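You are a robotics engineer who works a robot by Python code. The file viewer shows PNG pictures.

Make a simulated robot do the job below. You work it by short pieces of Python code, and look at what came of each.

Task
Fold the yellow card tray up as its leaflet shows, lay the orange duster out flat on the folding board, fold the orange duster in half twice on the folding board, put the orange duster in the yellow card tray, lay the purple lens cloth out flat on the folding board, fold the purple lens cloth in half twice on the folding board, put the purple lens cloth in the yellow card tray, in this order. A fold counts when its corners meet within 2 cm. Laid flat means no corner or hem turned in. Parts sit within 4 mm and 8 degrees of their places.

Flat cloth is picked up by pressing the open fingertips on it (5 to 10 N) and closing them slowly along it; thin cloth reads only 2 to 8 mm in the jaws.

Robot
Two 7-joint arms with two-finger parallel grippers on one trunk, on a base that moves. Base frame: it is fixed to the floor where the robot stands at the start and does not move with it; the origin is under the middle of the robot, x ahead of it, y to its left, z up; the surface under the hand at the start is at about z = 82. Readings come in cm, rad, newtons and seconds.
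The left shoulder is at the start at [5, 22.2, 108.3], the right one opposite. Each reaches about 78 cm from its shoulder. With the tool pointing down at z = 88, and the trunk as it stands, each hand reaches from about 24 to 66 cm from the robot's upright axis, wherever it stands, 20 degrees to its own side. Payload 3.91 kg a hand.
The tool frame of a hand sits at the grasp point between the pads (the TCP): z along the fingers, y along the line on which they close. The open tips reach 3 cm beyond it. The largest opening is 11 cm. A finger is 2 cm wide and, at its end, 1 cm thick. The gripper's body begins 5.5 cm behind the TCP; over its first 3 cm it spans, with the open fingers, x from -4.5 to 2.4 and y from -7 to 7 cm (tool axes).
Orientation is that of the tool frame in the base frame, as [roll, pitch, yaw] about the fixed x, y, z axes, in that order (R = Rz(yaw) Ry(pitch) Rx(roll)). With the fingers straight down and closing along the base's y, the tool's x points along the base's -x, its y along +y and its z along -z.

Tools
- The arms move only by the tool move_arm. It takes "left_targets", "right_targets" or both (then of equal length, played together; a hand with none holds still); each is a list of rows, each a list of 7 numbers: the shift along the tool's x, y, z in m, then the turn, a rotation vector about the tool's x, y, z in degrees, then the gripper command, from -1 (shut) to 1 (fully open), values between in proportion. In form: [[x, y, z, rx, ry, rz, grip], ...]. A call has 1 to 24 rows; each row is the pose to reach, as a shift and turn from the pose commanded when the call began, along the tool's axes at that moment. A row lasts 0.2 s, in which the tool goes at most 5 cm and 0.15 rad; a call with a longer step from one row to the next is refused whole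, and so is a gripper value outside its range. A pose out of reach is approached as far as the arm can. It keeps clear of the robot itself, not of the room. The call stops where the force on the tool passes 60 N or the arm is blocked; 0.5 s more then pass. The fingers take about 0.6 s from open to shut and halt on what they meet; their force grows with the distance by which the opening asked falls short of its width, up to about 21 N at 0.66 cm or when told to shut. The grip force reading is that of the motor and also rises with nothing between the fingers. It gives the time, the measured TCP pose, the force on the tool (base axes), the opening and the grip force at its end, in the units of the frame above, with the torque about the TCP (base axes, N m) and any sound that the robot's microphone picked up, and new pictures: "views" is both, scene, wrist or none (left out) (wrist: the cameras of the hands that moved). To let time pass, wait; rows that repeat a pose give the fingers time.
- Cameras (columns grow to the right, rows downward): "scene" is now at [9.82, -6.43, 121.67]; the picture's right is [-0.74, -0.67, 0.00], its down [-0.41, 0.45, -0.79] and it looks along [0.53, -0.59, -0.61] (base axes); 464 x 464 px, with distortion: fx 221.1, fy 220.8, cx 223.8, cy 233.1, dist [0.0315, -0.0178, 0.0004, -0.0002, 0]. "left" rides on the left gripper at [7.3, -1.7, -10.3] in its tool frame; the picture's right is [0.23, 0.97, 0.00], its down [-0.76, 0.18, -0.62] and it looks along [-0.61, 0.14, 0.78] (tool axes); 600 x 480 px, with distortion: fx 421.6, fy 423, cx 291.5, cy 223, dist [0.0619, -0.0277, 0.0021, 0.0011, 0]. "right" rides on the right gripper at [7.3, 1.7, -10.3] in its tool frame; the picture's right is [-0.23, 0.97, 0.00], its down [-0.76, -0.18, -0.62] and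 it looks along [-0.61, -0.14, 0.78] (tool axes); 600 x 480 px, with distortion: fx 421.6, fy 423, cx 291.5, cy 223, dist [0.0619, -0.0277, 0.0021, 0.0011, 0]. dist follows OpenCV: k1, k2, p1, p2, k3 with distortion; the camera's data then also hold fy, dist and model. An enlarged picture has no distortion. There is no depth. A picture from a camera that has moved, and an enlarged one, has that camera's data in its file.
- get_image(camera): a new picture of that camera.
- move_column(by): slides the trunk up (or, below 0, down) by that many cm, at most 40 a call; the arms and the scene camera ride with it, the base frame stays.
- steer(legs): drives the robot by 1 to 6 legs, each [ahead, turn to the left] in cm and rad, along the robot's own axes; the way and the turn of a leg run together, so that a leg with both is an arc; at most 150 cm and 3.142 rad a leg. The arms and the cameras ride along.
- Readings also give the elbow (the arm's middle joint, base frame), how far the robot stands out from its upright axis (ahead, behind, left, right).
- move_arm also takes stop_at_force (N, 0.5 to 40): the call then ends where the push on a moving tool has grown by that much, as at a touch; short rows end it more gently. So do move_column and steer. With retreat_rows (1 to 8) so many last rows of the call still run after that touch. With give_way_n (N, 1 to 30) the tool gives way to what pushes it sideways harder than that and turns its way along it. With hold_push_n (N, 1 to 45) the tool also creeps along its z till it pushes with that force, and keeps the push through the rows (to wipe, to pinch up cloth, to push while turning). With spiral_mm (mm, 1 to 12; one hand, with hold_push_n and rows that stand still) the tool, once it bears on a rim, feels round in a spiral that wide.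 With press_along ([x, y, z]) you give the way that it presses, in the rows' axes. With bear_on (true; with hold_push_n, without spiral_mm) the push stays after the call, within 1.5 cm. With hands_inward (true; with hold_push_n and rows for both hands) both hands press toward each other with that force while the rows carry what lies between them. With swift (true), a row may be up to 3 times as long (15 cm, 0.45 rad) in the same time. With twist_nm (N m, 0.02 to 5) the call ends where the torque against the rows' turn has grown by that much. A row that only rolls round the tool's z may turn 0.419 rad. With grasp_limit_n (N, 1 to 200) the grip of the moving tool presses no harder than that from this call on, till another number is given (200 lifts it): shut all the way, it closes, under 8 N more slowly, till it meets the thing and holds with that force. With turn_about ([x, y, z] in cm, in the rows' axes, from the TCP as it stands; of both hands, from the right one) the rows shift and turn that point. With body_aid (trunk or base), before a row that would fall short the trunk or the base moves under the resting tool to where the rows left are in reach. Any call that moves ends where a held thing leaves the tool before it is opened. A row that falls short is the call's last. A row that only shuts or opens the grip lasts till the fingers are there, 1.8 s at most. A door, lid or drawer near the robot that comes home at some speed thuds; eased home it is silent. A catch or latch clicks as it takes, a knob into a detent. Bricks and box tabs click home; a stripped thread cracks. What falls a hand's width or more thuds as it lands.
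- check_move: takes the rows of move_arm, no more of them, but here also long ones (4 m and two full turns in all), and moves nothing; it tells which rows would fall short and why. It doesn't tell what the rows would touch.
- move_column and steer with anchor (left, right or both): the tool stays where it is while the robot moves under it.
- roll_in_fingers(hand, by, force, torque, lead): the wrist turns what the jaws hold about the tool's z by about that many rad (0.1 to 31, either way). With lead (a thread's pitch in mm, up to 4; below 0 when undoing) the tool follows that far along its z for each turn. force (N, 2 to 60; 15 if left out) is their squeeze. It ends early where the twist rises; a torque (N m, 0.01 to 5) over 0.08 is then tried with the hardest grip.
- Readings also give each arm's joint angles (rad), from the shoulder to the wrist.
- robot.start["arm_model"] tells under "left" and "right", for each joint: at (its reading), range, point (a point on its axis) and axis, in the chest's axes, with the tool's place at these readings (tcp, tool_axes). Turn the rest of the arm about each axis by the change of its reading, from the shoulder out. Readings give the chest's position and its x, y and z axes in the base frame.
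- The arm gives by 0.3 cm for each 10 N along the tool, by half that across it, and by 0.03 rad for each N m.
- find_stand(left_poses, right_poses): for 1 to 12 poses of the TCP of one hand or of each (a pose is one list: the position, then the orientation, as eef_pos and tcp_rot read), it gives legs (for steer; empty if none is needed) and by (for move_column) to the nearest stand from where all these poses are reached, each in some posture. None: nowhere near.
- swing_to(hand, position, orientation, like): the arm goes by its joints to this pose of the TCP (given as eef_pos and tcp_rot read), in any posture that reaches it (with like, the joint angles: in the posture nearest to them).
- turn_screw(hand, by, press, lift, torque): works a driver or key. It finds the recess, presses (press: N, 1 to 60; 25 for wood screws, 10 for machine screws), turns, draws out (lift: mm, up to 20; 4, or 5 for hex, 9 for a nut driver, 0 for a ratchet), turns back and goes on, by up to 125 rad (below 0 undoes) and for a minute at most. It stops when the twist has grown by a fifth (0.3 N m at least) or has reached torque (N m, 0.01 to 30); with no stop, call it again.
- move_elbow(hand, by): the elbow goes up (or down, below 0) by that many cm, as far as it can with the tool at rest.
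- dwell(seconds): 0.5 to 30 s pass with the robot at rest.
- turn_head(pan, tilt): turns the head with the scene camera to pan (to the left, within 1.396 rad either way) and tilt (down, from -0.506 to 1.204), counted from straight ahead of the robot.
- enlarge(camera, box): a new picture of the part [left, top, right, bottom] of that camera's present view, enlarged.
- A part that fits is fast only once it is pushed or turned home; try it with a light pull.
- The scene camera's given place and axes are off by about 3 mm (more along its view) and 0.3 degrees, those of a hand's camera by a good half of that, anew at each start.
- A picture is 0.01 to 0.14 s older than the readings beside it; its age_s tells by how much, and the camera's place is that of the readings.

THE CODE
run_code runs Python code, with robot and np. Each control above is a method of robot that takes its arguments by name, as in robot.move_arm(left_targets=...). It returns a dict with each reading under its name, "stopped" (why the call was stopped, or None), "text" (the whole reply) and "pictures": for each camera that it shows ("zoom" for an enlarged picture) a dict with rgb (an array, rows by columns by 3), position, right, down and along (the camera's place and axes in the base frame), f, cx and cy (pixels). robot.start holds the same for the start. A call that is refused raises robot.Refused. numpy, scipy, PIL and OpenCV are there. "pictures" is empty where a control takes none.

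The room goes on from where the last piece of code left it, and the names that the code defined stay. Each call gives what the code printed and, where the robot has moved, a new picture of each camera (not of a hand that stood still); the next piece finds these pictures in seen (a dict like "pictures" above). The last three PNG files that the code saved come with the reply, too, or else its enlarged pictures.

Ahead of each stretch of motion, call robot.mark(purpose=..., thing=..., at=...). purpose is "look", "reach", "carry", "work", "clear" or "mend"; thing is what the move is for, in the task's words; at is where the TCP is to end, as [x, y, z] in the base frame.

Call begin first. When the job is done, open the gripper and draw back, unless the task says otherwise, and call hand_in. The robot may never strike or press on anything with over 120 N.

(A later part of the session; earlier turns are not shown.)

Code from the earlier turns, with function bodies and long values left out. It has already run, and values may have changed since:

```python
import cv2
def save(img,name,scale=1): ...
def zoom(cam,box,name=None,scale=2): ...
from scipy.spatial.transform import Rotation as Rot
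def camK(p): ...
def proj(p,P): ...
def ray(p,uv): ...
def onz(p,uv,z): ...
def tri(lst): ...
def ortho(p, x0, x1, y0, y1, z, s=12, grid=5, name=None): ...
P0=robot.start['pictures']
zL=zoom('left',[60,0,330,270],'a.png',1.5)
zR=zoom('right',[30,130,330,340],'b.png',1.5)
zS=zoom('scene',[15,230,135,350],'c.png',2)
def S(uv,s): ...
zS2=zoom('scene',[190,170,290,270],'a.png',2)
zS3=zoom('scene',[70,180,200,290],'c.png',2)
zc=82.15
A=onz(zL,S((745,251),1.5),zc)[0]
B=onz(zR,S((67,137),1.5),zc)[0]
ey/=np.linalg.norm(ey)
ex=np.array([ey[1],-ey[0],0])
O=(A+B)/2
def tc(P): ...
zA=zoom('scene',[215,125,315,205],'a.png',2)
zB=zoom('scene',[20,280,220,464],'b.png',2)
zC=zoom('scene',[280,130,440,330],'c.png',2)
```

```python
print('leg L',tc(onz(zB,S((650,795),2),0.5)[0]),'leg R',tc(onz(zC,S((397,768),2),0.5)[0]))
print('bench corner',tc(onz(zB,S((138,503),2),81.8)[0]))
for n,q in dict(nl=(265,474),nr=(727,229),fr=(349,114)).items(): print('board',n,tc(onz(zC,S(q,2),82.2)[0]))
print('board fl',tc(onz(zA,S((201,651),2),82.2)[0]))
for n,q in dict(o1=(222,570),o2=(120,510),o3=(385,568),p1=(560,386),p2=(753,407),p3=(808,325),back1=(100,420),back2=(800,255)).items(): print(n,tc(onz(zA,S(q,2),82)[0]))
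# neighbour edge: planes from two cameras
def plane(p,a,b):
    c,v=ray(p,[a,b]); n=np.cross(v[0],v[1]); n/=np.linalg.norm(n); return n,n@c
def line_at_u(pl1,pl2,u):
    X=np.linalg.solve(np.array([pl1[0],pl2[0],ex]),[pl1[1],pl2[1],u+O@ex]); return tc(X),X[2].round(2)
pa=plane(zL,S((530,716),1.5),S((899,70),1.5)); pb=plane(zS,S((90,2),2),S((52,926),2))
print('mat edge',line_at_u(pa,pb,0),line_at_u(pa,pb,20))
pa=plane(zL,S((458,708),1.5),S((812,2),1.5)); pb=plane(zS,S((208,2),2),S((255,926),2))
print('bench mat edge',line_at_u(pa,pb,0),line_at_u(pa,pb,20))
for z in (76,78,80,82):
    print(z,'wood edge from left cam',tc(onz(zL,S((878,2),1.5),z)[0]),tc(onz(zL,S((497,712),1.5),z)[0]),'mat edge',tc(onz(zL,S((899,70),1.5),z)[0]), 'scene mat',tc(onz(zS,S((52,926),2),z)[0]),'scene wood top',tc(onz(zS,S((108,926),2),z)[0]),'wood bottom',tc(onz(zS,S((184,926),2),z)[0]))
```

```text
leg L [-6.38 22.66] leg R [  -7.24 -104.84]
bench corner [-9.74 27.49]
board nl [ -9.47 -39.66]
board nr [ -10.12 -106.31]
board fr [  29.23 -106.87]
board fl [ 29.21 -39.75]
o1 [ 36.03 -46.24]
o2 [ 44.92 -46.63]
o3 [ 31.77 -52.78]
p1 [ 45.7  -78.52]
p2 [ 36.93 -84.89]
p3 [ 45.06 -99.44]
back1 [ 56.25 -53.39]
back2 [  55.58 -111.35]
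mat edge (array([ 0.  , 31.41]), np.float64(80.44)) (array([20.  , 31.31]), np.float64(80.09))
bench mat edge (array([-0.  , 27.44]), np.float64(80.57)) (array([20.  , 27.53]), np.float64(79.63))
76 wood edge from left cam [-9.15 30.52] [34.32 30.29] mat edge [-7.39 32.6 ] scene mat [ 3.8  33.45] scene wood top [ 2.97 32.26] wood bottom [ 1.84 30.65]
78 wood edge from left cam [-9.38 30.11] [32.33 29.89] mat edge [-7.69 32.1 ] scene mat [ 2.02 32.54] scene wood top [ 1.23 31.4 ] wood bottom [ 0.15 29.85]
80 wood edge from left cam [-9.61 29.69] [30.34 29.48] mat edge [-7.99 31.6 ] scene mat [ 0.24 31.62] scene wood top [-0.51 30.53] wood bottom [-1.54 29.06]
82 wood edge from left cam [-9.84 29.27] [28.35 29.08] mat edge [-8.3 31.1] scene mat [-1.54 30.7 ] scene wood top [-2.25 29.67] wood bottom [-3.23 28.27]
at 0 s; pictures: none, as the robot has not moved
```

```python
robot.mark(purpose='look',thing='yellow card tray',at=[27.9,-29.1,108.7])
r=robot.turn_head(pan=-0.1,tilt=0.95)
P1=r['pictures']['scene']
print(r['text'])
save(P1['rgb'],'a.png',2)
```

```text
time: 1.5
left_eef_pos: [40.35, -2.17, 115.02]
left_tcp_rot: [-3.14, 0.0, -3.141]
left_wrist_force: [0.8, 0.2, -1.3]
left_torque: [-0.02, 0.0, 0.02]
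left_opening: 10.98
left_finger_force: 0.0
left_joint angles: [2.098, 0.093, -1.417, 1.241, -1.114, 1.908, -1.871]
left_elbow: [30.51, 22.87, 123.5]
right_eef_pos: [27.88, -29.07, 108.7]
right_tcp_rot: [3.141, 0.001, 3.138]
right_wrist_force: [0.4, -0.4, 0.4]
right_torque: [0.02, 0.01, 0.0]
right_opening: 10.98
right_finger_force: 0.0
right_joint angles: [-0.065, 2.012, 0.635, 2.171, -0.887, 1.73, -2.323]
right_elbow: [7.51, -48.56, 121.81]
trunk travel left (down, up): [-32.5, 15.7]
robot x, y, heading: [0.17, -0.06, 0.007]
stands out: [44.8, 29.3, 29.4, 55.9]
chest position: [0.0, -0.04, 108.32]
chest axes: [[1.0, 0.0, 0.0], [0.0, 1.0, 0.0], [0.0, 0.0, 1.0]]
head pan, tilt: [-0.099, 0.949]
at 1 s; pictures: scene, a.png
```

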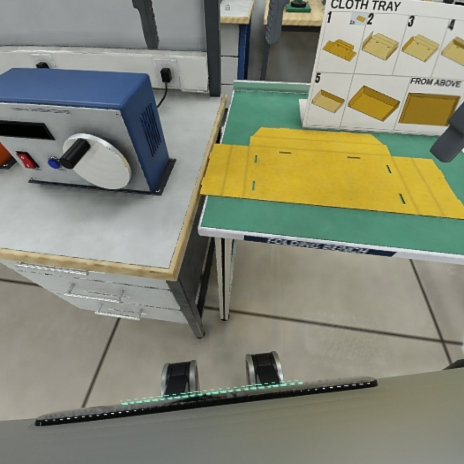

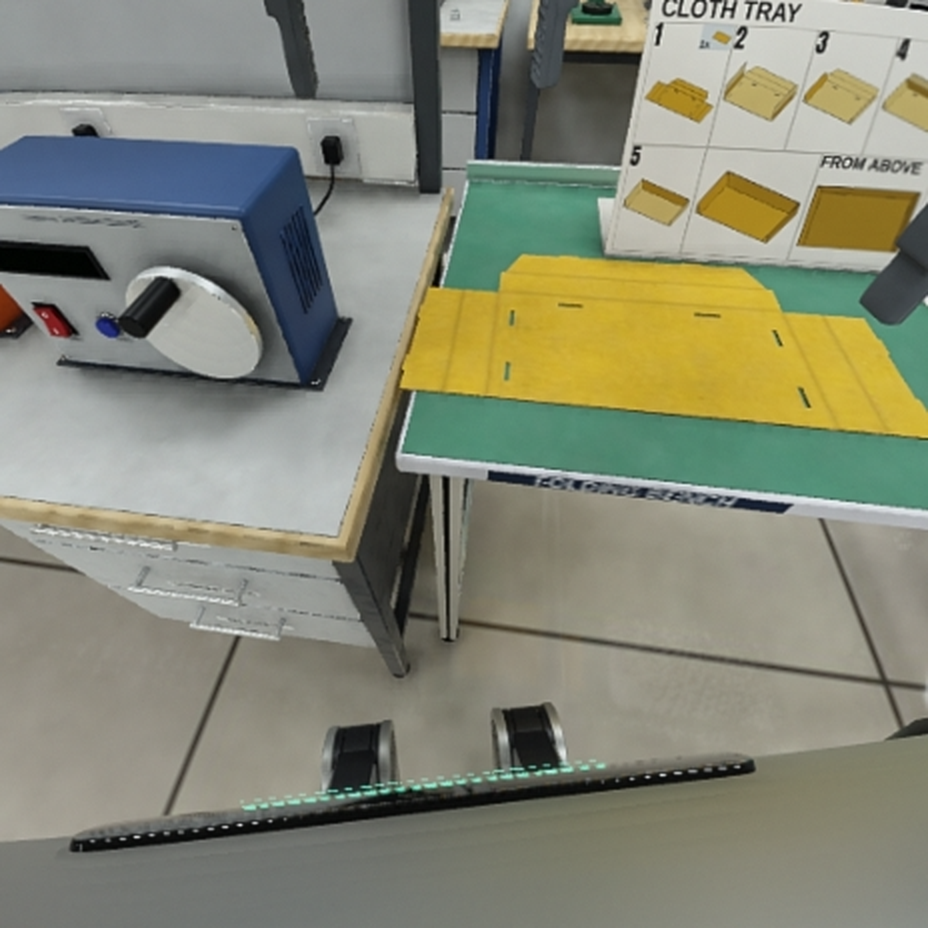

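```python
zz=zoom('scene',[385,20,464,135],'a.png',2)
zz=zoom('scene',[340,70,420,130],'b.png',2)
zN=zoom('scene',[130,60,270,240],'c.png',2)
print(P1['position'])
for n,q,z in [('nb corner',(350,548),81),('nb leg',(400,675),0),('leg',(449,638),0),('castorL',(358,725),8),('castorR',(523,708),8),('mach base fr',(322,389),81),('mach base br',(350,319),81),('chest l',(72,846),108),('chest r',(754,765),108)]:
    X=onz(P1,S(q,2),z)[0]; print(n,X.round(1),tc(X))
print(tri([(P1,S((322,389),2)),(P0['left'],(388,117))]))
print(tri([(P1,S((350,319),2)),(P0['left'],(324,209))]))
```

```text
[ 11.24  -0.72 119.29]
nb corner [30.1  6.7 81. ] [-19.96  29.85]
nb leg [34.5  8.9  0. ] [-16.18  33.01]
leg [42. -4.  0.] [-5.98 22.13]
castorL [24.  17.6  8. ] [-28.41  39.15]
castorR [ 23.6 -18.6   8. ] [-20.61   3.77]
mach base fr [51.7 10.7 81. ] [ 0.13 38.6 ]
mach base br [65.2  7.7 81. ] [13.97 38.72]
chest l [ 11.    6.6 108. ] [-38.54  25.49]
chest r [ 11.   -7.1 108. ] [-35.48  12.09]
(array([49.20188334, 10.17185785, 83.41099368]), [np.float64(0.20769542261384308), np.float64(0.20769542261383486)])
(array([62.9408667 ,  7.35365276, 82.59021101]), [np.float64(0.02220673520782745), np.float64(0.02220673520783587)])
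at 1 s; pictures: a.png, b.png, c.png
```

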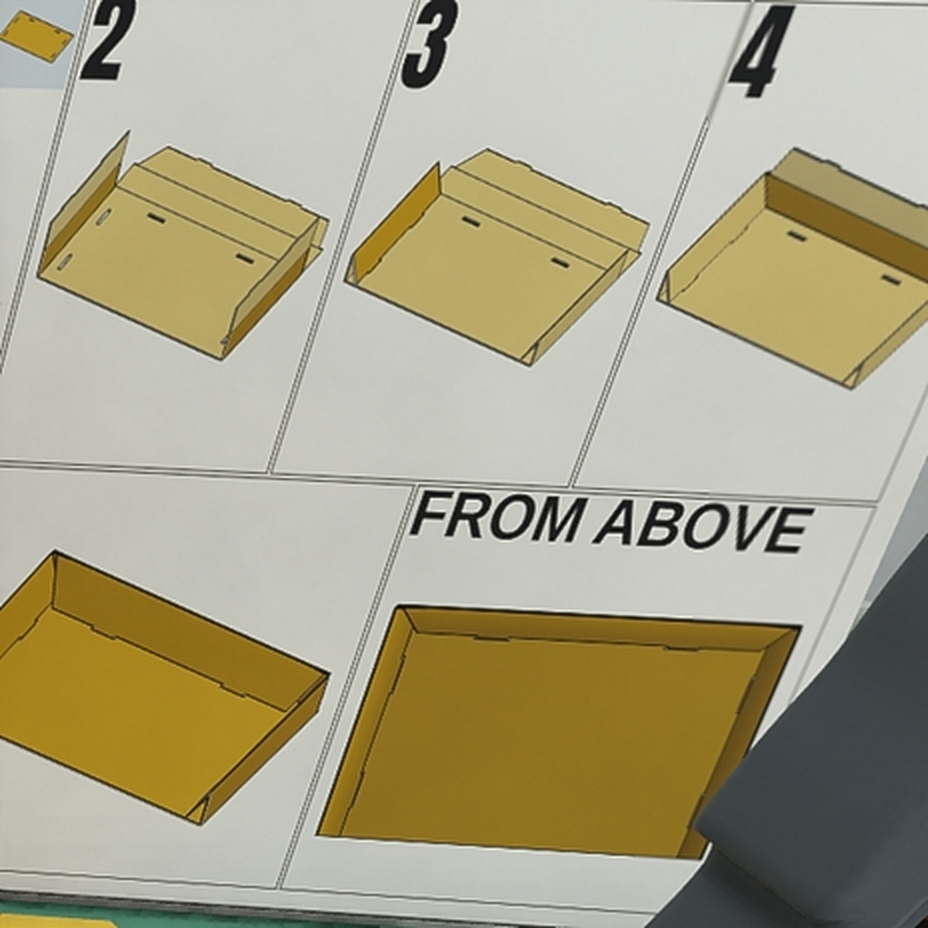

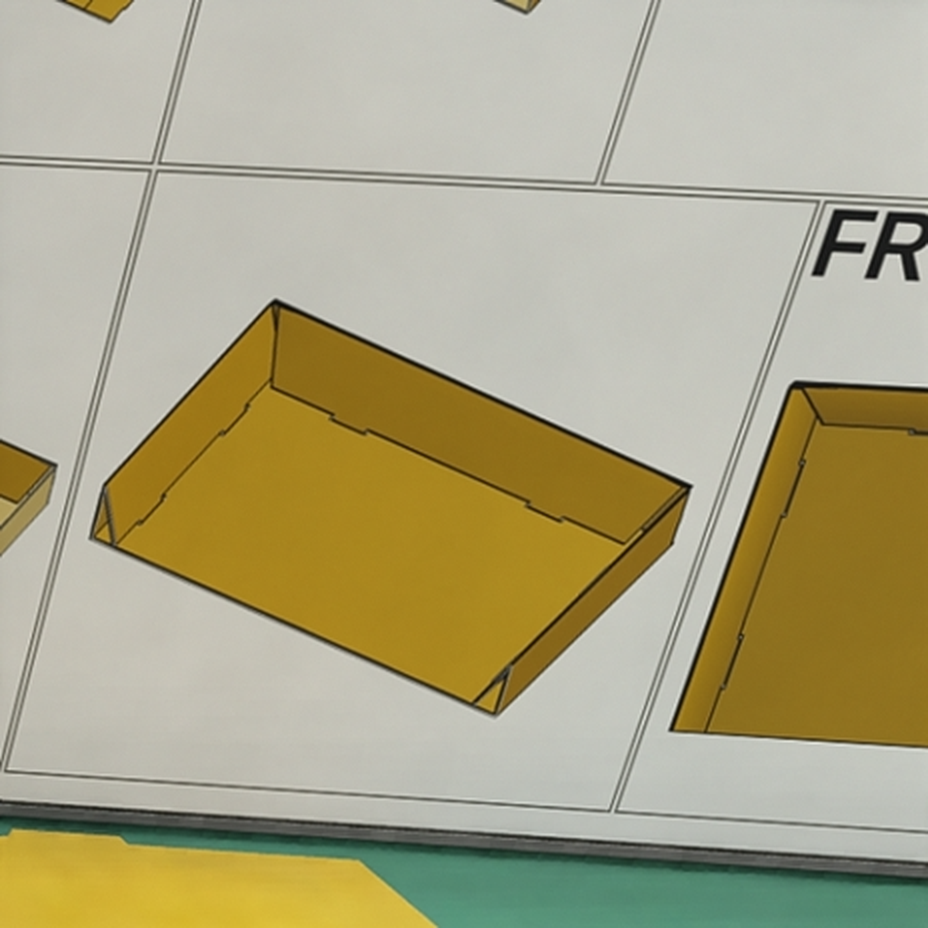

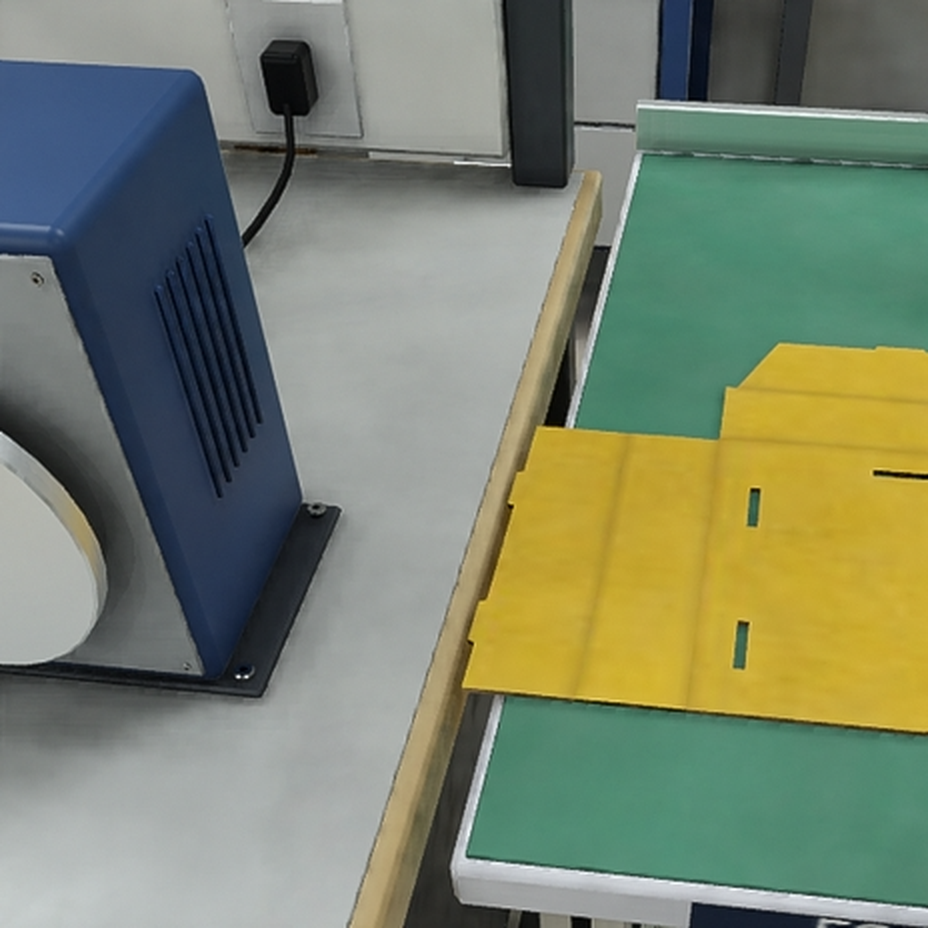

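```python
zK=zoom('scene',[150,290,300,410],'a.png',2)
zM=zoom('scene',[150,190,250,300],'b.png',2)
ortho(P1,-5,60,-40,40,5,s=10,name='c.png')
```

```text
at 1 s; pictures: a.png, b.png, c.png
```

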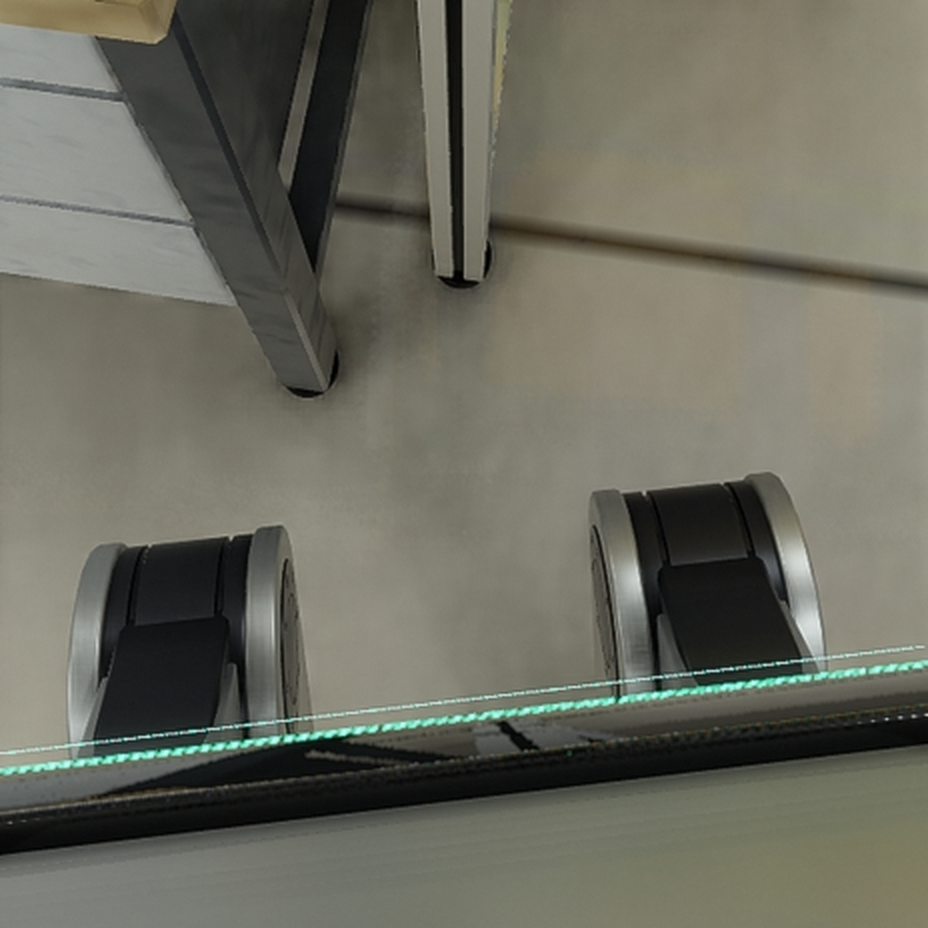

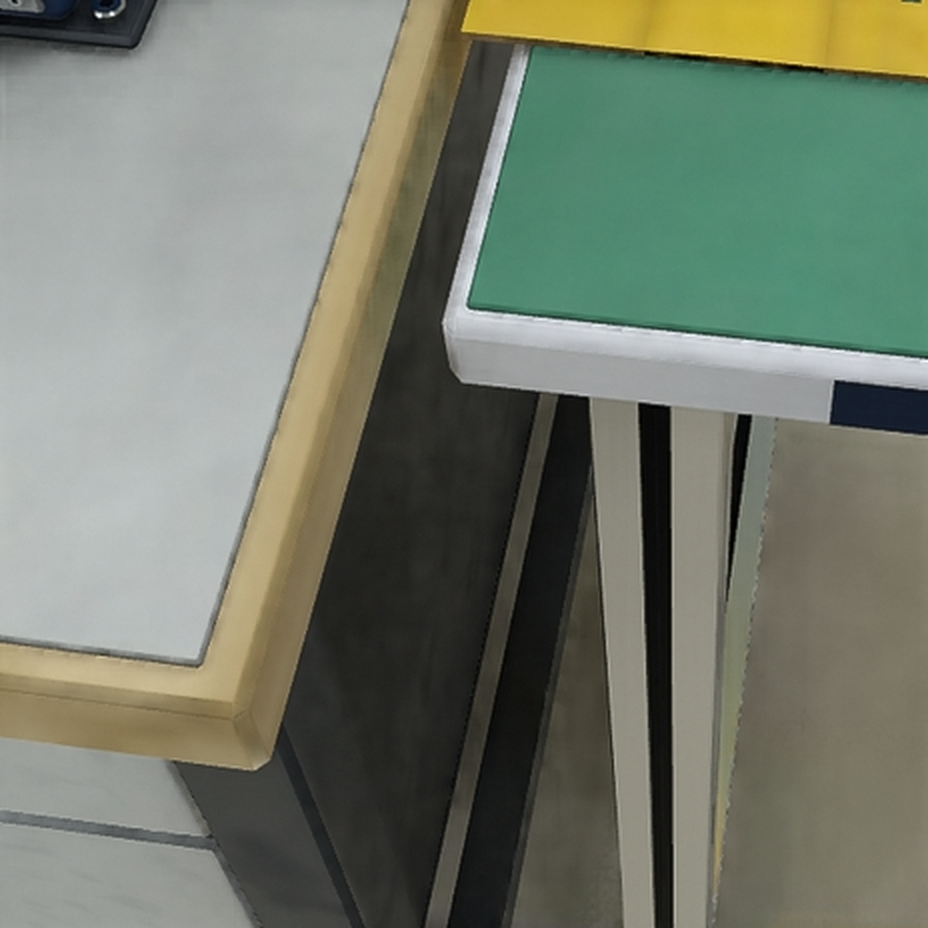

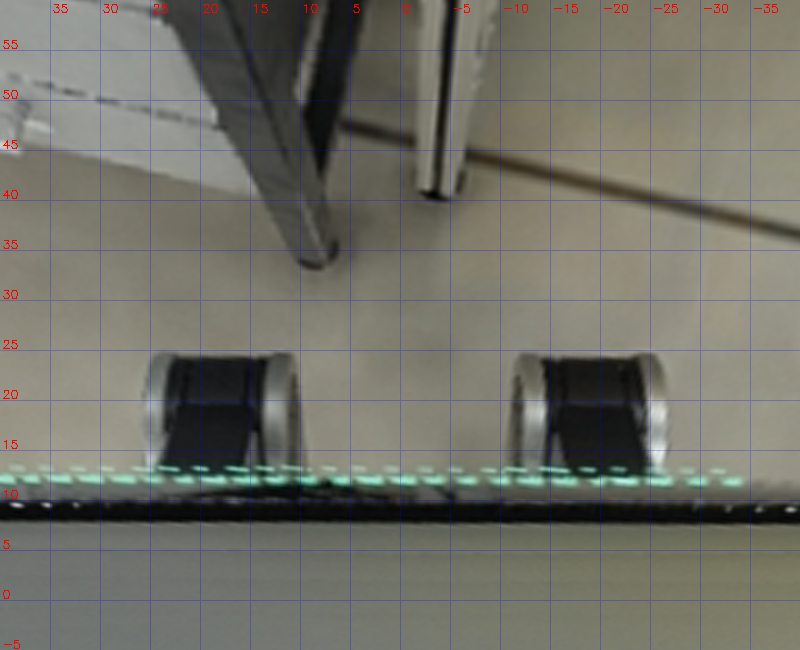

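```python
YAW=np.arctan2(ex[1],ex[0])
def W(u,v,z): 
    P=O+u*ex+v*ey; return np.array([P[0],P[1],z])
def simlegs(pose,legs,n=30):
    x,y,h=pose; out=[(x,y,h)]
    for d,t in legs:
        for i in range(n):
            x+=d/n*np.cos(h+t/n/2); y+=d/n*np.sin(h+t/n/2); h+=t/n; out.append((x,y,h))
    return np.array(out)
obst={'nbleg':(36.3,8.6,2.5),'leg':(43.5,-4,2.8),'legR':tuple(W(-7,-104.8,0)[:2])+(2.8,)}
def clear(path):
    res={}
    for k,(ox,oy,r_) in obst.items():
        m=1e9
        for x,y,h in path:
            dx,dy=ox-x,oy-y; a=dx*np.cos(h)+dy*np.sin(h); b=-dx*np.sin(h)+dy*np.cos(h)
            m=min(m,np.hypot(max(a-24.7,-29.5-a,0),max(abs(b)-25,0))-r_)
        res[k]=round(m,1)
    return res
from scipy.optimize import least_squares
goal=W(-31,-7,0); st=(0.17,-0.06,0.007)
def mk(p): return [[-6,-0.4],[4,p[0]],[p[1],0],[12,p[2]]]
s=least_squares(lambda p:(simlegs(st,mk(p))[-1]-[goal[0],goal[1],YAW])*[1,1,30],[-.8,15,1])
legs=mk(s.x); print(legs,s.fun,clear(simlegs(st,legs)))
# kinematics
AM=robot.start['arm_model']
def fk(hand,q):
    m=AM[hand]; R=np.eye(3); t=np.zeros(3); pts=[]
    for i in range(7):
        p=np.array(m['point'][i]); a=np.array(m['axis'][i]); a=a/np.linalg.norm(a)
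        pts.append(R@p+t)
        Ri=Rot.from_rotvec(a*(q[i]-m['at'][i])).as_matrix()
        t=t+R@(p-Ri@p); R=R@Ri
    return R@np.array(m['tcp'])+t, R@np.array(m['tool_axes']).T, pts
def ik(hand,p,R,q0,w=0.05):
    lo,hi=np.array(AM[hand]['range']).T
    def f(q):
        P,RR,_=fk(hand,q); return np.r_[P-p,30*Rot.from_matrix(RR@R.T).as_rotvec(),w*(q-q0)]
    s=least_squares(f,np.clip(q0,lo+.03,hi-.03),bounds=(lo+.02,hi-.02)); return s.x,np.linalg.norm(s.fun[:6])
RD=np.diag([-1.,1,-1])
def Rz(a): return Rot.from_euler('z',a,degrees=True).as_matrix()
def Rx(a): return Rot.from_euler('x',a,degrees=True).as_matrix()
def Ry(a): return Rot.from_euler('y',a,degrees=True).as_matrix()
for hand,u,v,z,yw in [('left',10,6,85,0),('left',10,23.8,85,0),('left',26,5.5,85,90),('left',16,5.5,88,90),('right',10,-23.8,85,0),('right',9,-9,85,0)]:
    q,e=ik(hand,np.array([u+31,v+7,z-108.3]),Rz(yw)@RD,np.array(AM[hand]['at'])); print(hand,u,v,q.round(2),round(e,2),fk(hand,q)[2][3].round(1))
pts=fk('left',AM['left']['at'])[2]; print(np.linalg.norm(pts[3]-pts[1]),np.linalg.norm(pts[5]-pts[3]))
```

```text
[[-6, -0.4], [4, np.float64(-0.8615137638081762)], [np.float64(18.13891227241356), 0], [12, np.float64(1.02755340910831)]] [ 8.88178420e-15 -2.48689958e-14 -1.99840144e-14] {'nbleg': np.float64(4.3), 'leg': np.float64(2.0), 'legR': np.float64(65.1)}
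left 10 6 [ 1.61  0.67 -1.77  1.9  -1.59  1.4  -1.91] 0.0 [29.6 39.1  0.7]
left 10 23.8 [ 1.65  1.15 -1.81  1.9  -1.6   1.4  -2.39] 0.0 [18.8 48.6  0.6]
left 26 5.5 [ 1.59  0.31 -1.78  1.02 -1.44  1.41 -0.87] 0.0 [34.  29.3  0.2]
left 16 5.5 [ 1.68  0.56 -1.77  1.63 -1.48  1.43 -0.52] 0.0 [31.2 36.3  2.6]
right 10 -23.8 [-1.08  2.55  0.79  1.93 -1.31  1.   -2.04] 0.0 [ 28.1 -37.7  10.8]
right 9 -9 [-1.13  2.55  1.03  2.07 -1.38  1.01 -1.8 ] 9.61 [ 28.6 -37.5   9.9]
29.823857899339583 28.874551078761385
at 1 s; pictures: none, as the robot has not moved
```

```python
goal=W(-31.5,-8.5,0)
s=least_squares(lambda p:(simlegs(st,mk(p))[-1]-[goal[0],goal[1],YAW])*[1,1,30],[-.8,15,1])
legs=[[float(a),float(b)] for a,b in mk(s.x)]; print(legs,clear(simlegs(st,legs)))
robot.mark(purpose='reach',thing='yellow card tray',at=list(W(8,-10,115).round(1)))
r=robot.steer(legs=legs)
print(r['text'])
ST=r
P2=r['pictures']['scene']; save(P2['rgb'],'a.png',2)
x,y,h=r['robot x, y, heading']; print(tc(np.array([x,y,0])),np.degrees(h-YAW))
```

```text
[[-6.0, -0.4], [4.0, -0.9069831550456715], [19.075628519326337, 0.0], [12.0, 1.0730228003458067]] {'nbleg': np.float64(4.3), 'leg': np.float64(3.6), 'legR': np.float64(63.6)}
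time: 9.4
left_eef_pos: [48.86, -39.48, 114.88]
left_tcp_rot: [3.14, -0.002, 2.914]
left_wrist_force: [0.4, 0.5, 0.8]
left_torque: [0.01, 0.01, -0.01]
left_opening: 10.98
left_finger_force: 0.0
left_joint angles: [2.098, 0.093, -1.415, 1.239, -1.115, 1.909, -1.873]
left_elbow: [44.73, -12.89, 123.66]
right_eef_pos: [30.59, -62.93, 108.76]
right_tcp_rot: [3.141, -0.001, 2.909]
right_wrist_force: [-0.4, 0.0, 0.7]
right_torque: [-0.01, -0.04, 0.0]
right_opening: 10.98
right_finger_force: 0.1
right_joint angles: [-0.065, 2.012, 0.635, 2.171, -0.887, 1.73, -2.323]
right_elbow: [6.27, -77.4, 121.51]
trunk travel left (down, up): [-32.5, 15.7]
robot x, y, heading: [9.54, -28.17, -0.228]
stands out: [44.9, 29.3, 29.4, 55.9]
chest position: [10.05, -28.3, 108.24]
chest axes: [[0.974, -0.2267, 0.0001], [0.2267, 0.974, 0.0001], [-0.0001, -0.0001, 1.0]]
head pan, tilt: [-0.099, 0.949]
[-32.17  -8.73] -0.05956728788840166
at 9 s; pictures: scene, right, left, a.png
```

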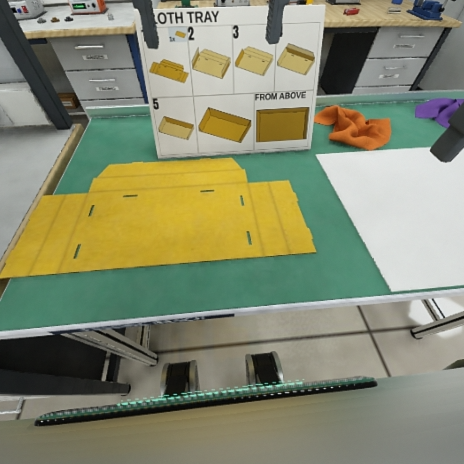

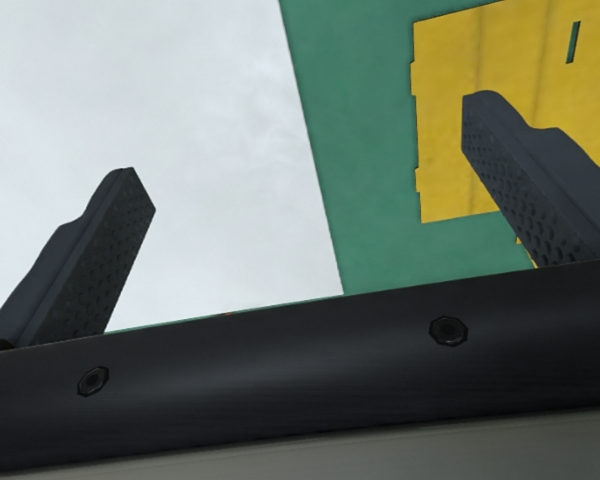

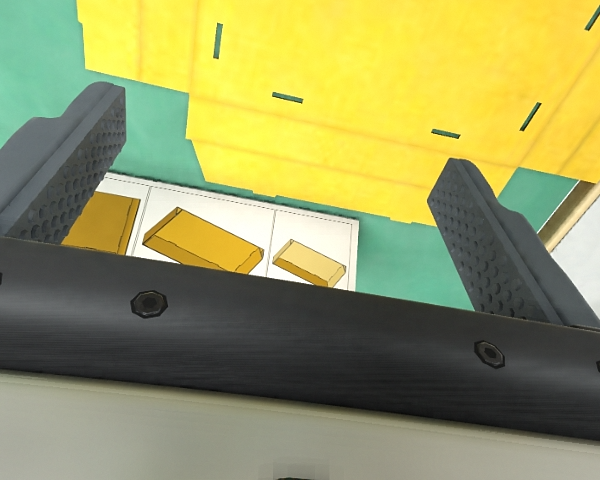

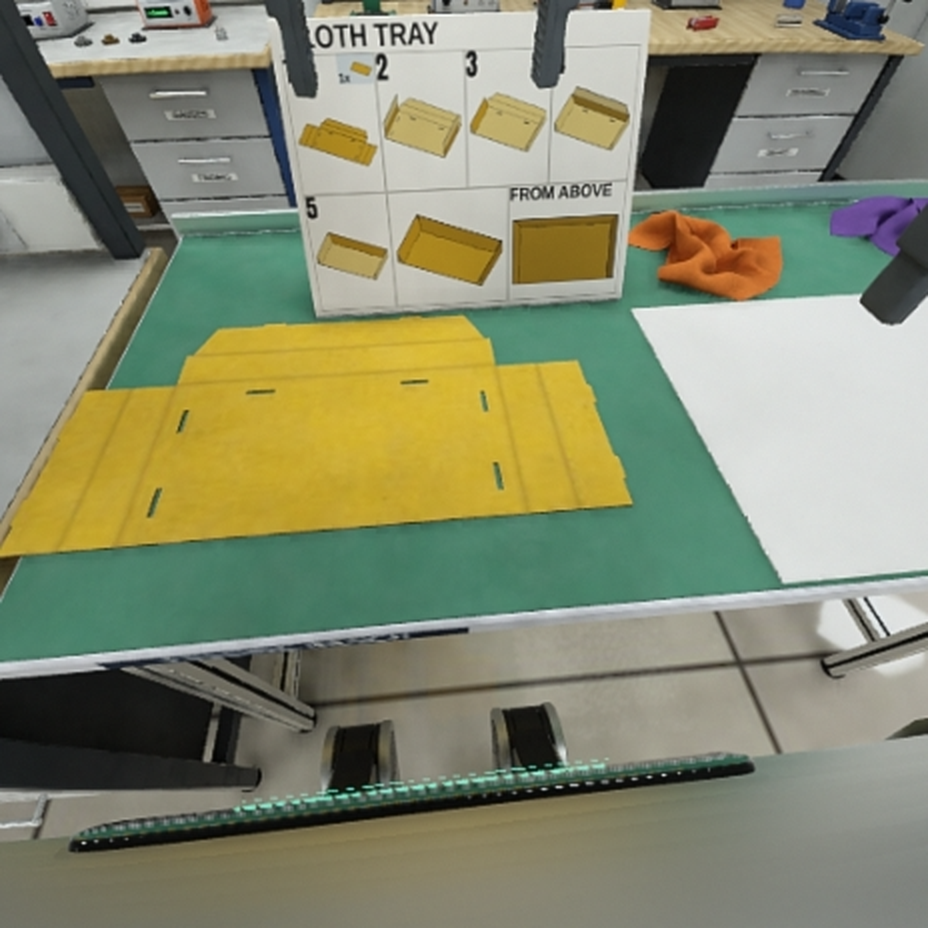

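```python
def orthoC(p,u0,u1,v0,v1,z,s=12,grid=5,name=None,alpha=.25):
    H=int((u1-u0)*s);Wd=int((v1-v0)*s)
    us=u1-(np.arange(H)+.5)/s; vs=v1-(np.arange(Wd)+.5)/s
    U,V=np.meshgrid(us,vs,indexing='ij')
    P=O[None]+U.ravel()[:,None]*ex+V.ravel()[:,None]*ey; P[:,2]=z
    uv=proj(p,P).astype(np.float32)
    im=cv2.remap(np.ascontiguousarray(p['rgb']).astype(np.uint8),uv[:,0].reshape(H,Wd),uv[:,1].reshape(H,Wd),cv2.INTER_CUBIC)
    if grid:
        o=im.copy()
        for x in np.arange(np.ceil(u0/grid)*grid,u1,grid):
            r=int((u1-x)*s); cv2.line(o,(0,r),(Wd,r),(0,0,255),1)
        for y in np.arange(np.ceil(v0/grid)*grid,v1,grid):
            c=int((v1-y)*s); cv2.line(o,(c,0),(c,H),(0,0,255),1)
        im=cv2.addWeighted(im,1-alpha,o,alpha,0)
        for x in np.arange(np.ceil(u0/grid)*grid,u1,grid):
            r=int((u1-x)*s); cv2.putText(im,'%g'%x,(2,r-2),0,.4,(255,0,0),1)
        for y in np.arange(np.ceil(v0/grid)*grid,v1,grid):
            c=int((v1-y)*s); cv2.putText(im,'%g'%y,(c+2,12),0,.4,(255,0,0),1)
    if name: save(im,name)
    return im
ims=[orthoC(p,-5,36,-42,36,82.15,s=13) for p in (seen['scene'],seen['left'],seen['right'])]
save(np.vstack(ims[:2]),'a.png')
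zN2=zoom('scene',[0,110,110,300],'b.png',2)
zN3=zoom('scene',[0,230,60,290],'c.png',2)
```

```text
at 9 s; pictures: a.png, b.png, c.png
```

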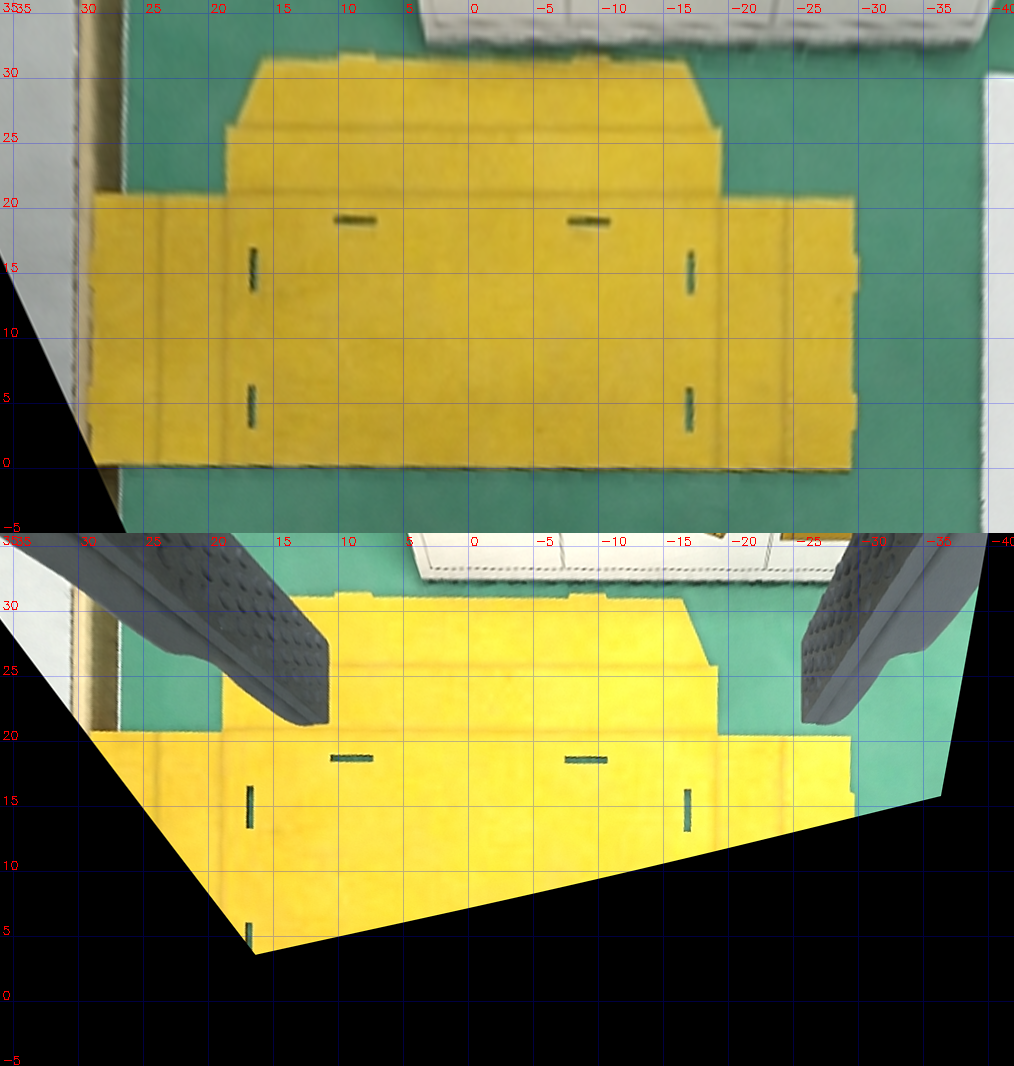

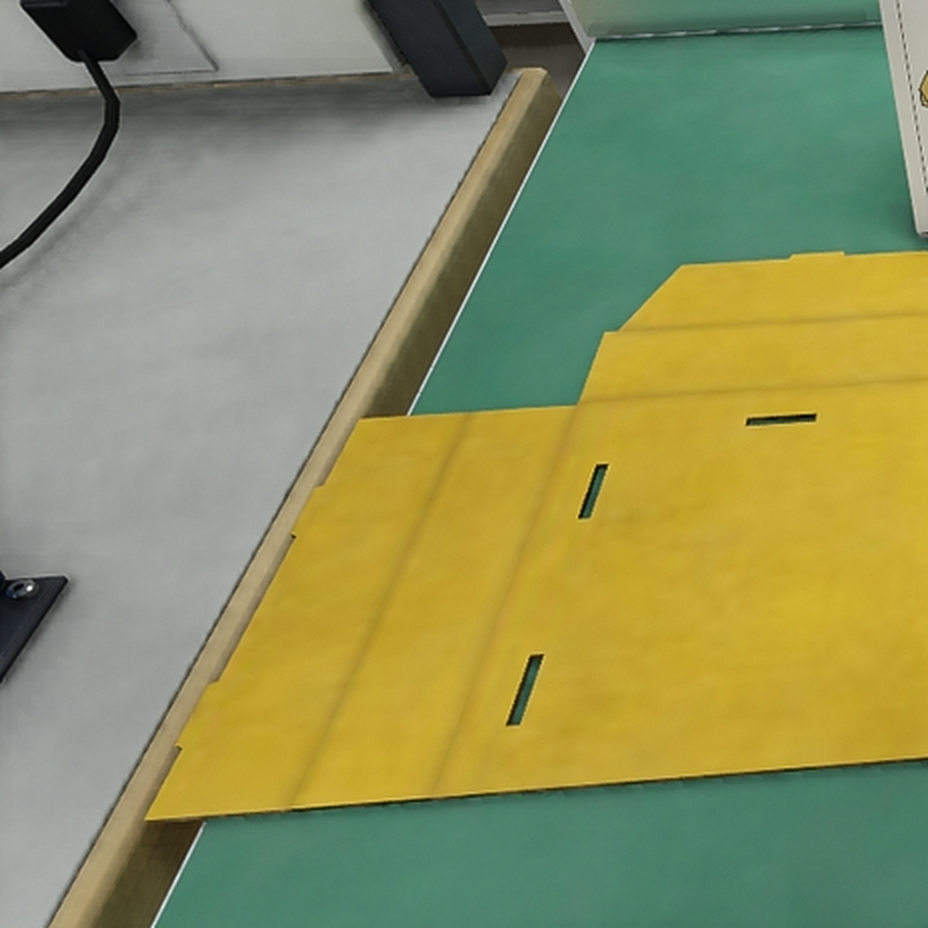

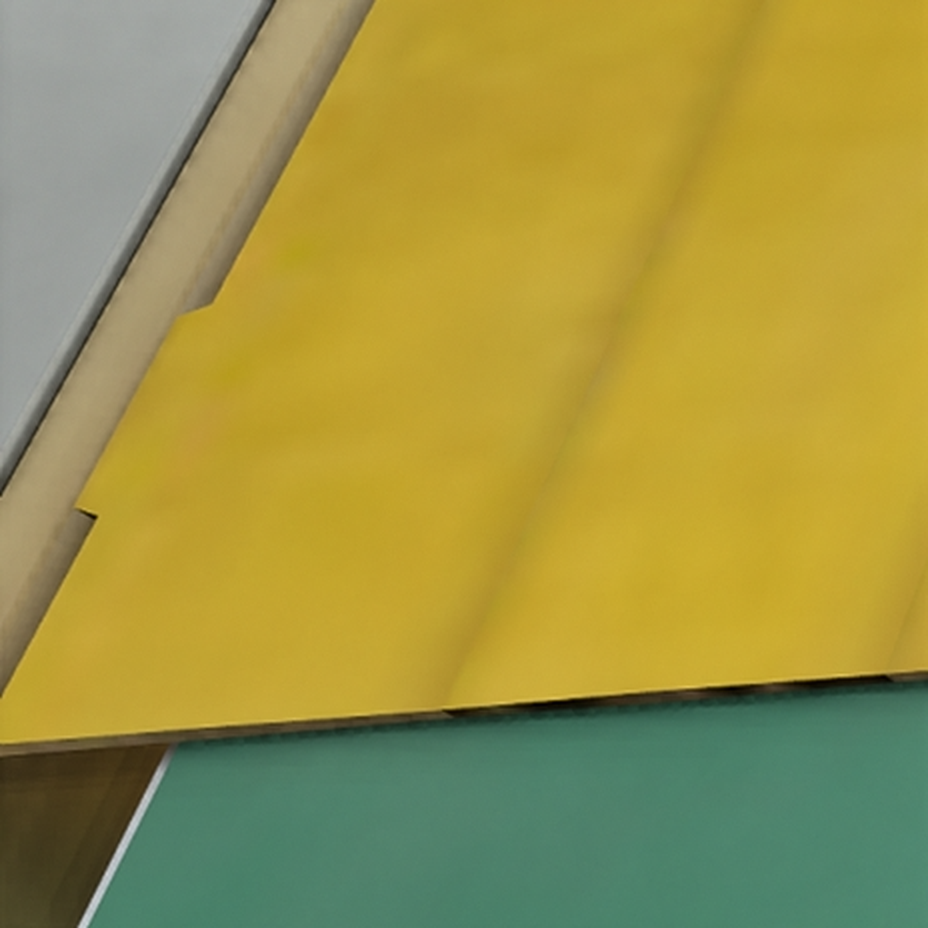

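```python
from scipy.spatial.transform import Slerp
from scipy.interpolate import PchipInterpolator
RC=Rz(np.degrees(YAW))
def pose(h,st=None):
    st=st or ST
    return np.array(st[h+'_eef_pos'],float), Rot.from_euler('xyz',st[h+'_tcp_rot']).as_matrix()
GR={'left':1.,'right':1.}
def g_of(w): return float(np.clip(w/5.5-1,-1,1))
def torows(h,path,ref=None):
    p0,R0=ref if ref is not None else pose(h)
    return [[float(x) for x in np.r_[R0.T@(p-p0)/100,np.degrees(Rot.from_matrix(R0.T@R).as_rotvec()),g]] for p,R,g in path]
def uvz(P): P=np.array(P); return np.r_[tc(P),round(P[2],2)]
def rep(r=None):
    r=r or ST
    print('t',r['time'],'stopped',r['stopped'])
    for h in ('left','right'):
        p,R=pose(h,r); F=np.array(r[h+'_wrist_force'])
        print(' ',h,'uvz',uvz(p),'rot',np.degrees(Rot.from_matrix(RC.T@R@RD.T).as_rotvec()).round(1),'F',(RC.T@F).round(1),'T',(RC.T@np.array(r[h+'_torque'])).round(2),'open',r[h+'_opening'],'gf',r[h+'_finger_force'])
    known=('time','left_','right_','trunk','robot x','stands','chest','head')
    ex_=[l for l in r['text'].split('\n') if not l.startswith(known)]
    if ex_: print('  ',ex_)
def go(left=None,right=None,ref=None,quiet=False,**kw):
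    global ST
    a={}
    ref=ref or {}
    if left is not None: a['left_targets']=torows('left',left,ref.get('left')); GR['left']=left[-1][2]
    if right is not None: a['right_targets']=torows('right',right,ref.get('right')); GR['right']=right[-1][2]
    ST=robot.move_arm(**a,**kw)
    if not quiet: rep()
    return ST
def chk(left=None,right=None):
    a={}
    if left is not None: a['left_targets']=torows('left',left)
    if right is not None: a['right_targets']=torows('right',right)
    r=robot.check_move(**a); print(r['text']); return r
def spline(keys,n=None,v=3.5,w=0.12,ease=True):
    # keys: list of (p,R,g), first = start; returns rows without the start
    P=np.array([k[0] for k in keys]);Rs=Rot.from_matrix([k[1] for k in keys]);G=np.array([k[2] for k in keys],float)
    d=np.array([max(np.linalg.norm(P[i+1]-P[i])/v,(Rs[i+1]*Rs[i].inv()).magnitude()/w,1e-3) for i in range(len(keys)-1)])
    s=np.r_[0,np.cumsum(d)]
    auto=n is None
    if auto: n=int(np.ceil(s[-1]*(1.2 if ease else 1)))+(1 if ease else 0)
    while True:
        t=np.arange(0,n+1)/n
        if ease: t=0.55*t+0.45*(3*t*t-2*t**3)
        t=np.clip(t*s[-1],0,s[-1])
        Pp=PchipInterpolator(s,P)(t) if len(keys)>2 else P[0]+(P[1]-P[0])*(t/s[-1])[:,None]
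        Rr=Slerp(s,Rs)(t); Gg=np.interp(t,s,G)
        ok=np.linalg.norm(np.diff(Pp,axis=0),axis=1).max()<4.8 and (Rr[1:]*Rr[:-1].inv()).magnitude().max()<0.145
        if ok or not auto: break
        n+=1
    return [(Pp[i],Rr[i].as_matrix(),Gg[i]) for i in range(1,n+1)]
def cur(h): p,R=pose(h); return (p,R,GR[h])
def both(kl,kr,**kw):
    n=max(len(spline(kl,**kw)),len(spline(kr,**kw))); return spline(kl,n,**kw),spline(kr,n,**kw)
def mark(purpose,thing,p): robot.mark(purpose=purpose,thing=thing,at=[float(x) for x in np.round(p,1)])
RDN=RC@RD
# outer-pad pose for a wall: out = outward direction (card frame), E = place of the outer pad's lower edge
def padpose(E,out,Rbase,tilt,w):
    o=RC@np.array([out[0],out[1],0.]); ax=np.cross([0,0,1.],o)
    R=Rot.from_rotvec(ax*np.radians(tilt)).as_matrix()@Rbase   # top of the tool leans outward
    yo=R[:,1]*np.sign(R[:,1]@o)
    return (E-3*R[:,2]-yo*w/2,R,g_of(w))
def padE(h,out):
    p,R=pose(h); o=RC@np.array([out[0],out[1],0.]); yo=R[:,1]*np.sign(R[:,1]@o)
    return p+3*R[:,2]+yo*ST[h+'_opening']/2
kl=[cur('left'),(W(10,4,96),RDN,1),(W(10,6,86.3),RDN,1)]
tR=padpose(W(9.8,-30.5,83.2),(0,-1),RDN,2.5,11)
kr=[cur('right'),(tR[0]+[0,0,8]-1.5*ey-2*ex,tR[1],1),tR]
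L,Rr=both(kl,kr); print(len(L),uvz(tR[0]),tR[1][:,2]@ey); chk(L,Rr)
```

```text
13 [  9.8  -25.14  86.44] 0.043619387365336
every row is in reach
at 9 s; pictures: scene
```

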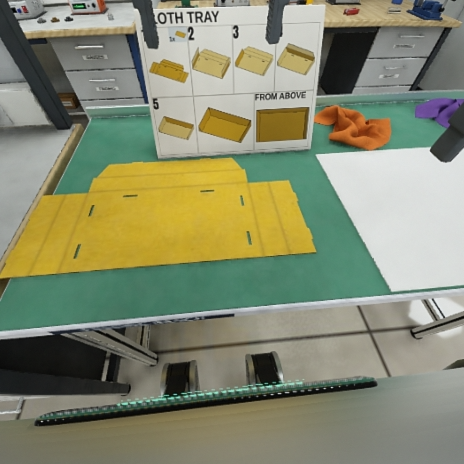

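```python
mark('reach','yellow card tray',tR[0])
go(L,Rr)
p,R=pose('left')
mark('work','yellow card tray',W(10,6,85))
go(left=[(p+[0,0,-0.3*(i+1)],R,1) for i in range(7)],stop_at_force=4)
```

```text
t 12.6 stopped None
  left uvz [ 9.93  6.   86.39] rot [ 0.1  0.1 -0. ] F [ 0.4 -0.5  0.6] T [-0.    0.01  0.  ] open 10.98 gf 0.2
  right uvz [  9.86 -25.15  86.52] rot [2.3 0.1 0.2] F [-0.2  0.1 -0.8] T [ 0.   -0.01 -0.01] open 10.98 gf 0.1
   ["left joints allow a turn about the tool's z of: [1.047, -4.887]", "right joints allow a turn about the tool's z of: [5.061, -0.873]"]
t 14.3 stopped stopped in row 6 (left hand): the force on the tool changed by as much as was asked; the commanded pose now lies on the row's line, as far along as the tool got
  left uvz [ 9.99  5.93 85.36] rot [ 0.1  0.1 -0. ] F [-0.1 -0.8  0.4] T [ 0.02 -0.01 -0.01] open 10.98 gf 0.1
  right uvz [  9.86 -25.11  86.52] rot [2.3 0.1 0.2] F [-0.4 -0.2 -0.6] T [-0.    0.02  0.  ] open 10.98 gf 0.1
   ["left joints allow a turn about the tool's z of: [1.047, -4.887]", "stopped in row 6 (left hand): the force on the tool changed by as much as was asked; the commanded pose now lies on the row's line, as far along as the tool got"]
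at 14 s; pictures: scene, right, left
```

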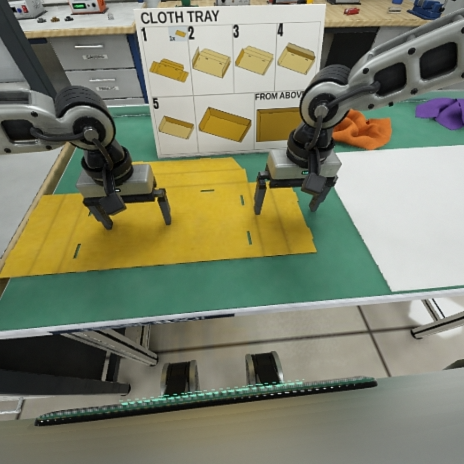

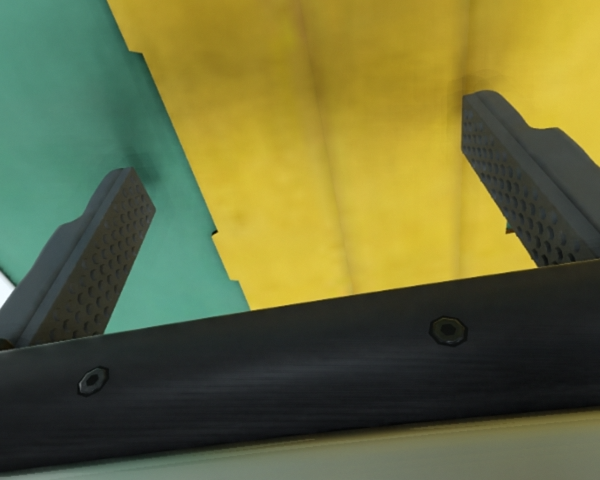

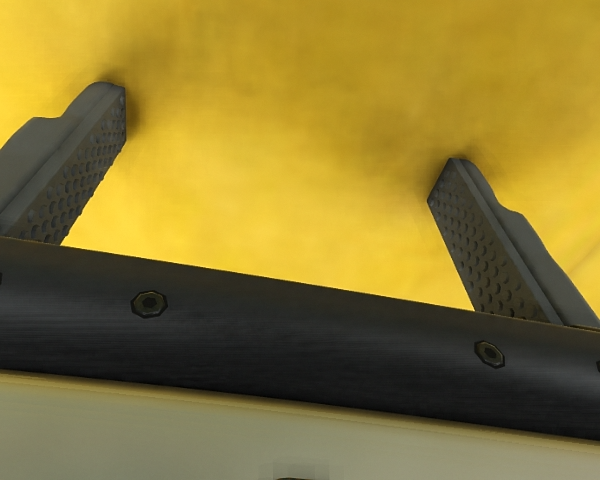

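```python
pr=seen['right']; p,R=pose('right')
for q,sg in [((134,168),-1),((156,210),-1),((462,96),1),((461,148),1)]:
    c,v=ray(pr,q); cl=R.T@(c-p); vl=R.T@v[0]; t=(sg*5.49-cl[1])/vl[1]; print((cl+t*vl).round(2))
for q in [(142,53),(217,231),(128,50),(240,281),(248,308),(305,50),(350,285),(468,30),(458,270)]: print(q,tc(onz(pr,q,82.3)[0]))
p,R=pose('left')
go(left=[(p,R,1)]*3,hold_push_n=20,bear_on=True)
p,R=pose('right')
mark('reach','yellow card tray',p-[0,0,1.3])
go(right=[(p+[0,0,-0.25*(i+1)],R,1) for i in range(8)],stop_at_force=3)
print(uvz(padE('right',(0,-1))))
```

```text
[ 0.89 -5.49  2.9 ]
[-1.   -5.49  2.85]
[1.64 5.49 1.52]
[-0.05  5.49  1.49]
(142, 53) [  5.63 -28.87]
(217, 231) [ 13.31 -28.98]
(128, 50) [  5.44 -29.26]
(240, 281) [ 16.54 -28.92]
(248, 308) [ 18.52 -29.1 ]
(305, 50) [  6.76 -23.66]
(350, 285) [ 18.23 -23.75]
(468, 30) [  7.43 -18.4 ]
(458, 270) [ 18.54 -18.52]
t 15.0 stopped None
  left uvz [ 9.98  5.94 85.34] rot [ 0.  -0.2  0. ] F [-3.   2.7 21.6] T [ 0.07  0.18 -0.03] open 10.98 gf 0.1
  right uvz [  9.65 -25.1   86.52] rot [ 2.4 -0.1  0.3] F [1.  0.3 0.2] T [ 0.01  0.   -0.02] open 10.98 gf 0.1
   ["left joints allow a turn about the tool's z of: [1.047, -4.887]"]
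t 16.9 stopped stopped in row 7 (right hand): the force on the tool changed by as much as was asked; the commanded pose now lies on the row's line, as far along as the tool got
  left uvz [ 9.98  5.93 85.34] rot [ 0.  -0.1  0. ] F [-2.5  2.4 18.2] T [0.07 0.13 0.05] open 10.98 gf 0.1
  right uvz [  9.83 -25.2   85.21] rot [2.1 0.  0.2] F [-0.6  0.9  0.7] T [-0.09  0.04  0.02] open 10.98 gf 0.1
   ["right joints allow a turn about the tool's z of: [5.061, -0.873]", "stopped in row 7 (right hand): the force on the tool changed by as much as was asked; the commanded pose now lies on the row's line, as far along as the tool got"]
[  9.85 -30.58  82.01]
at 17 s; pictures: scene, right
```

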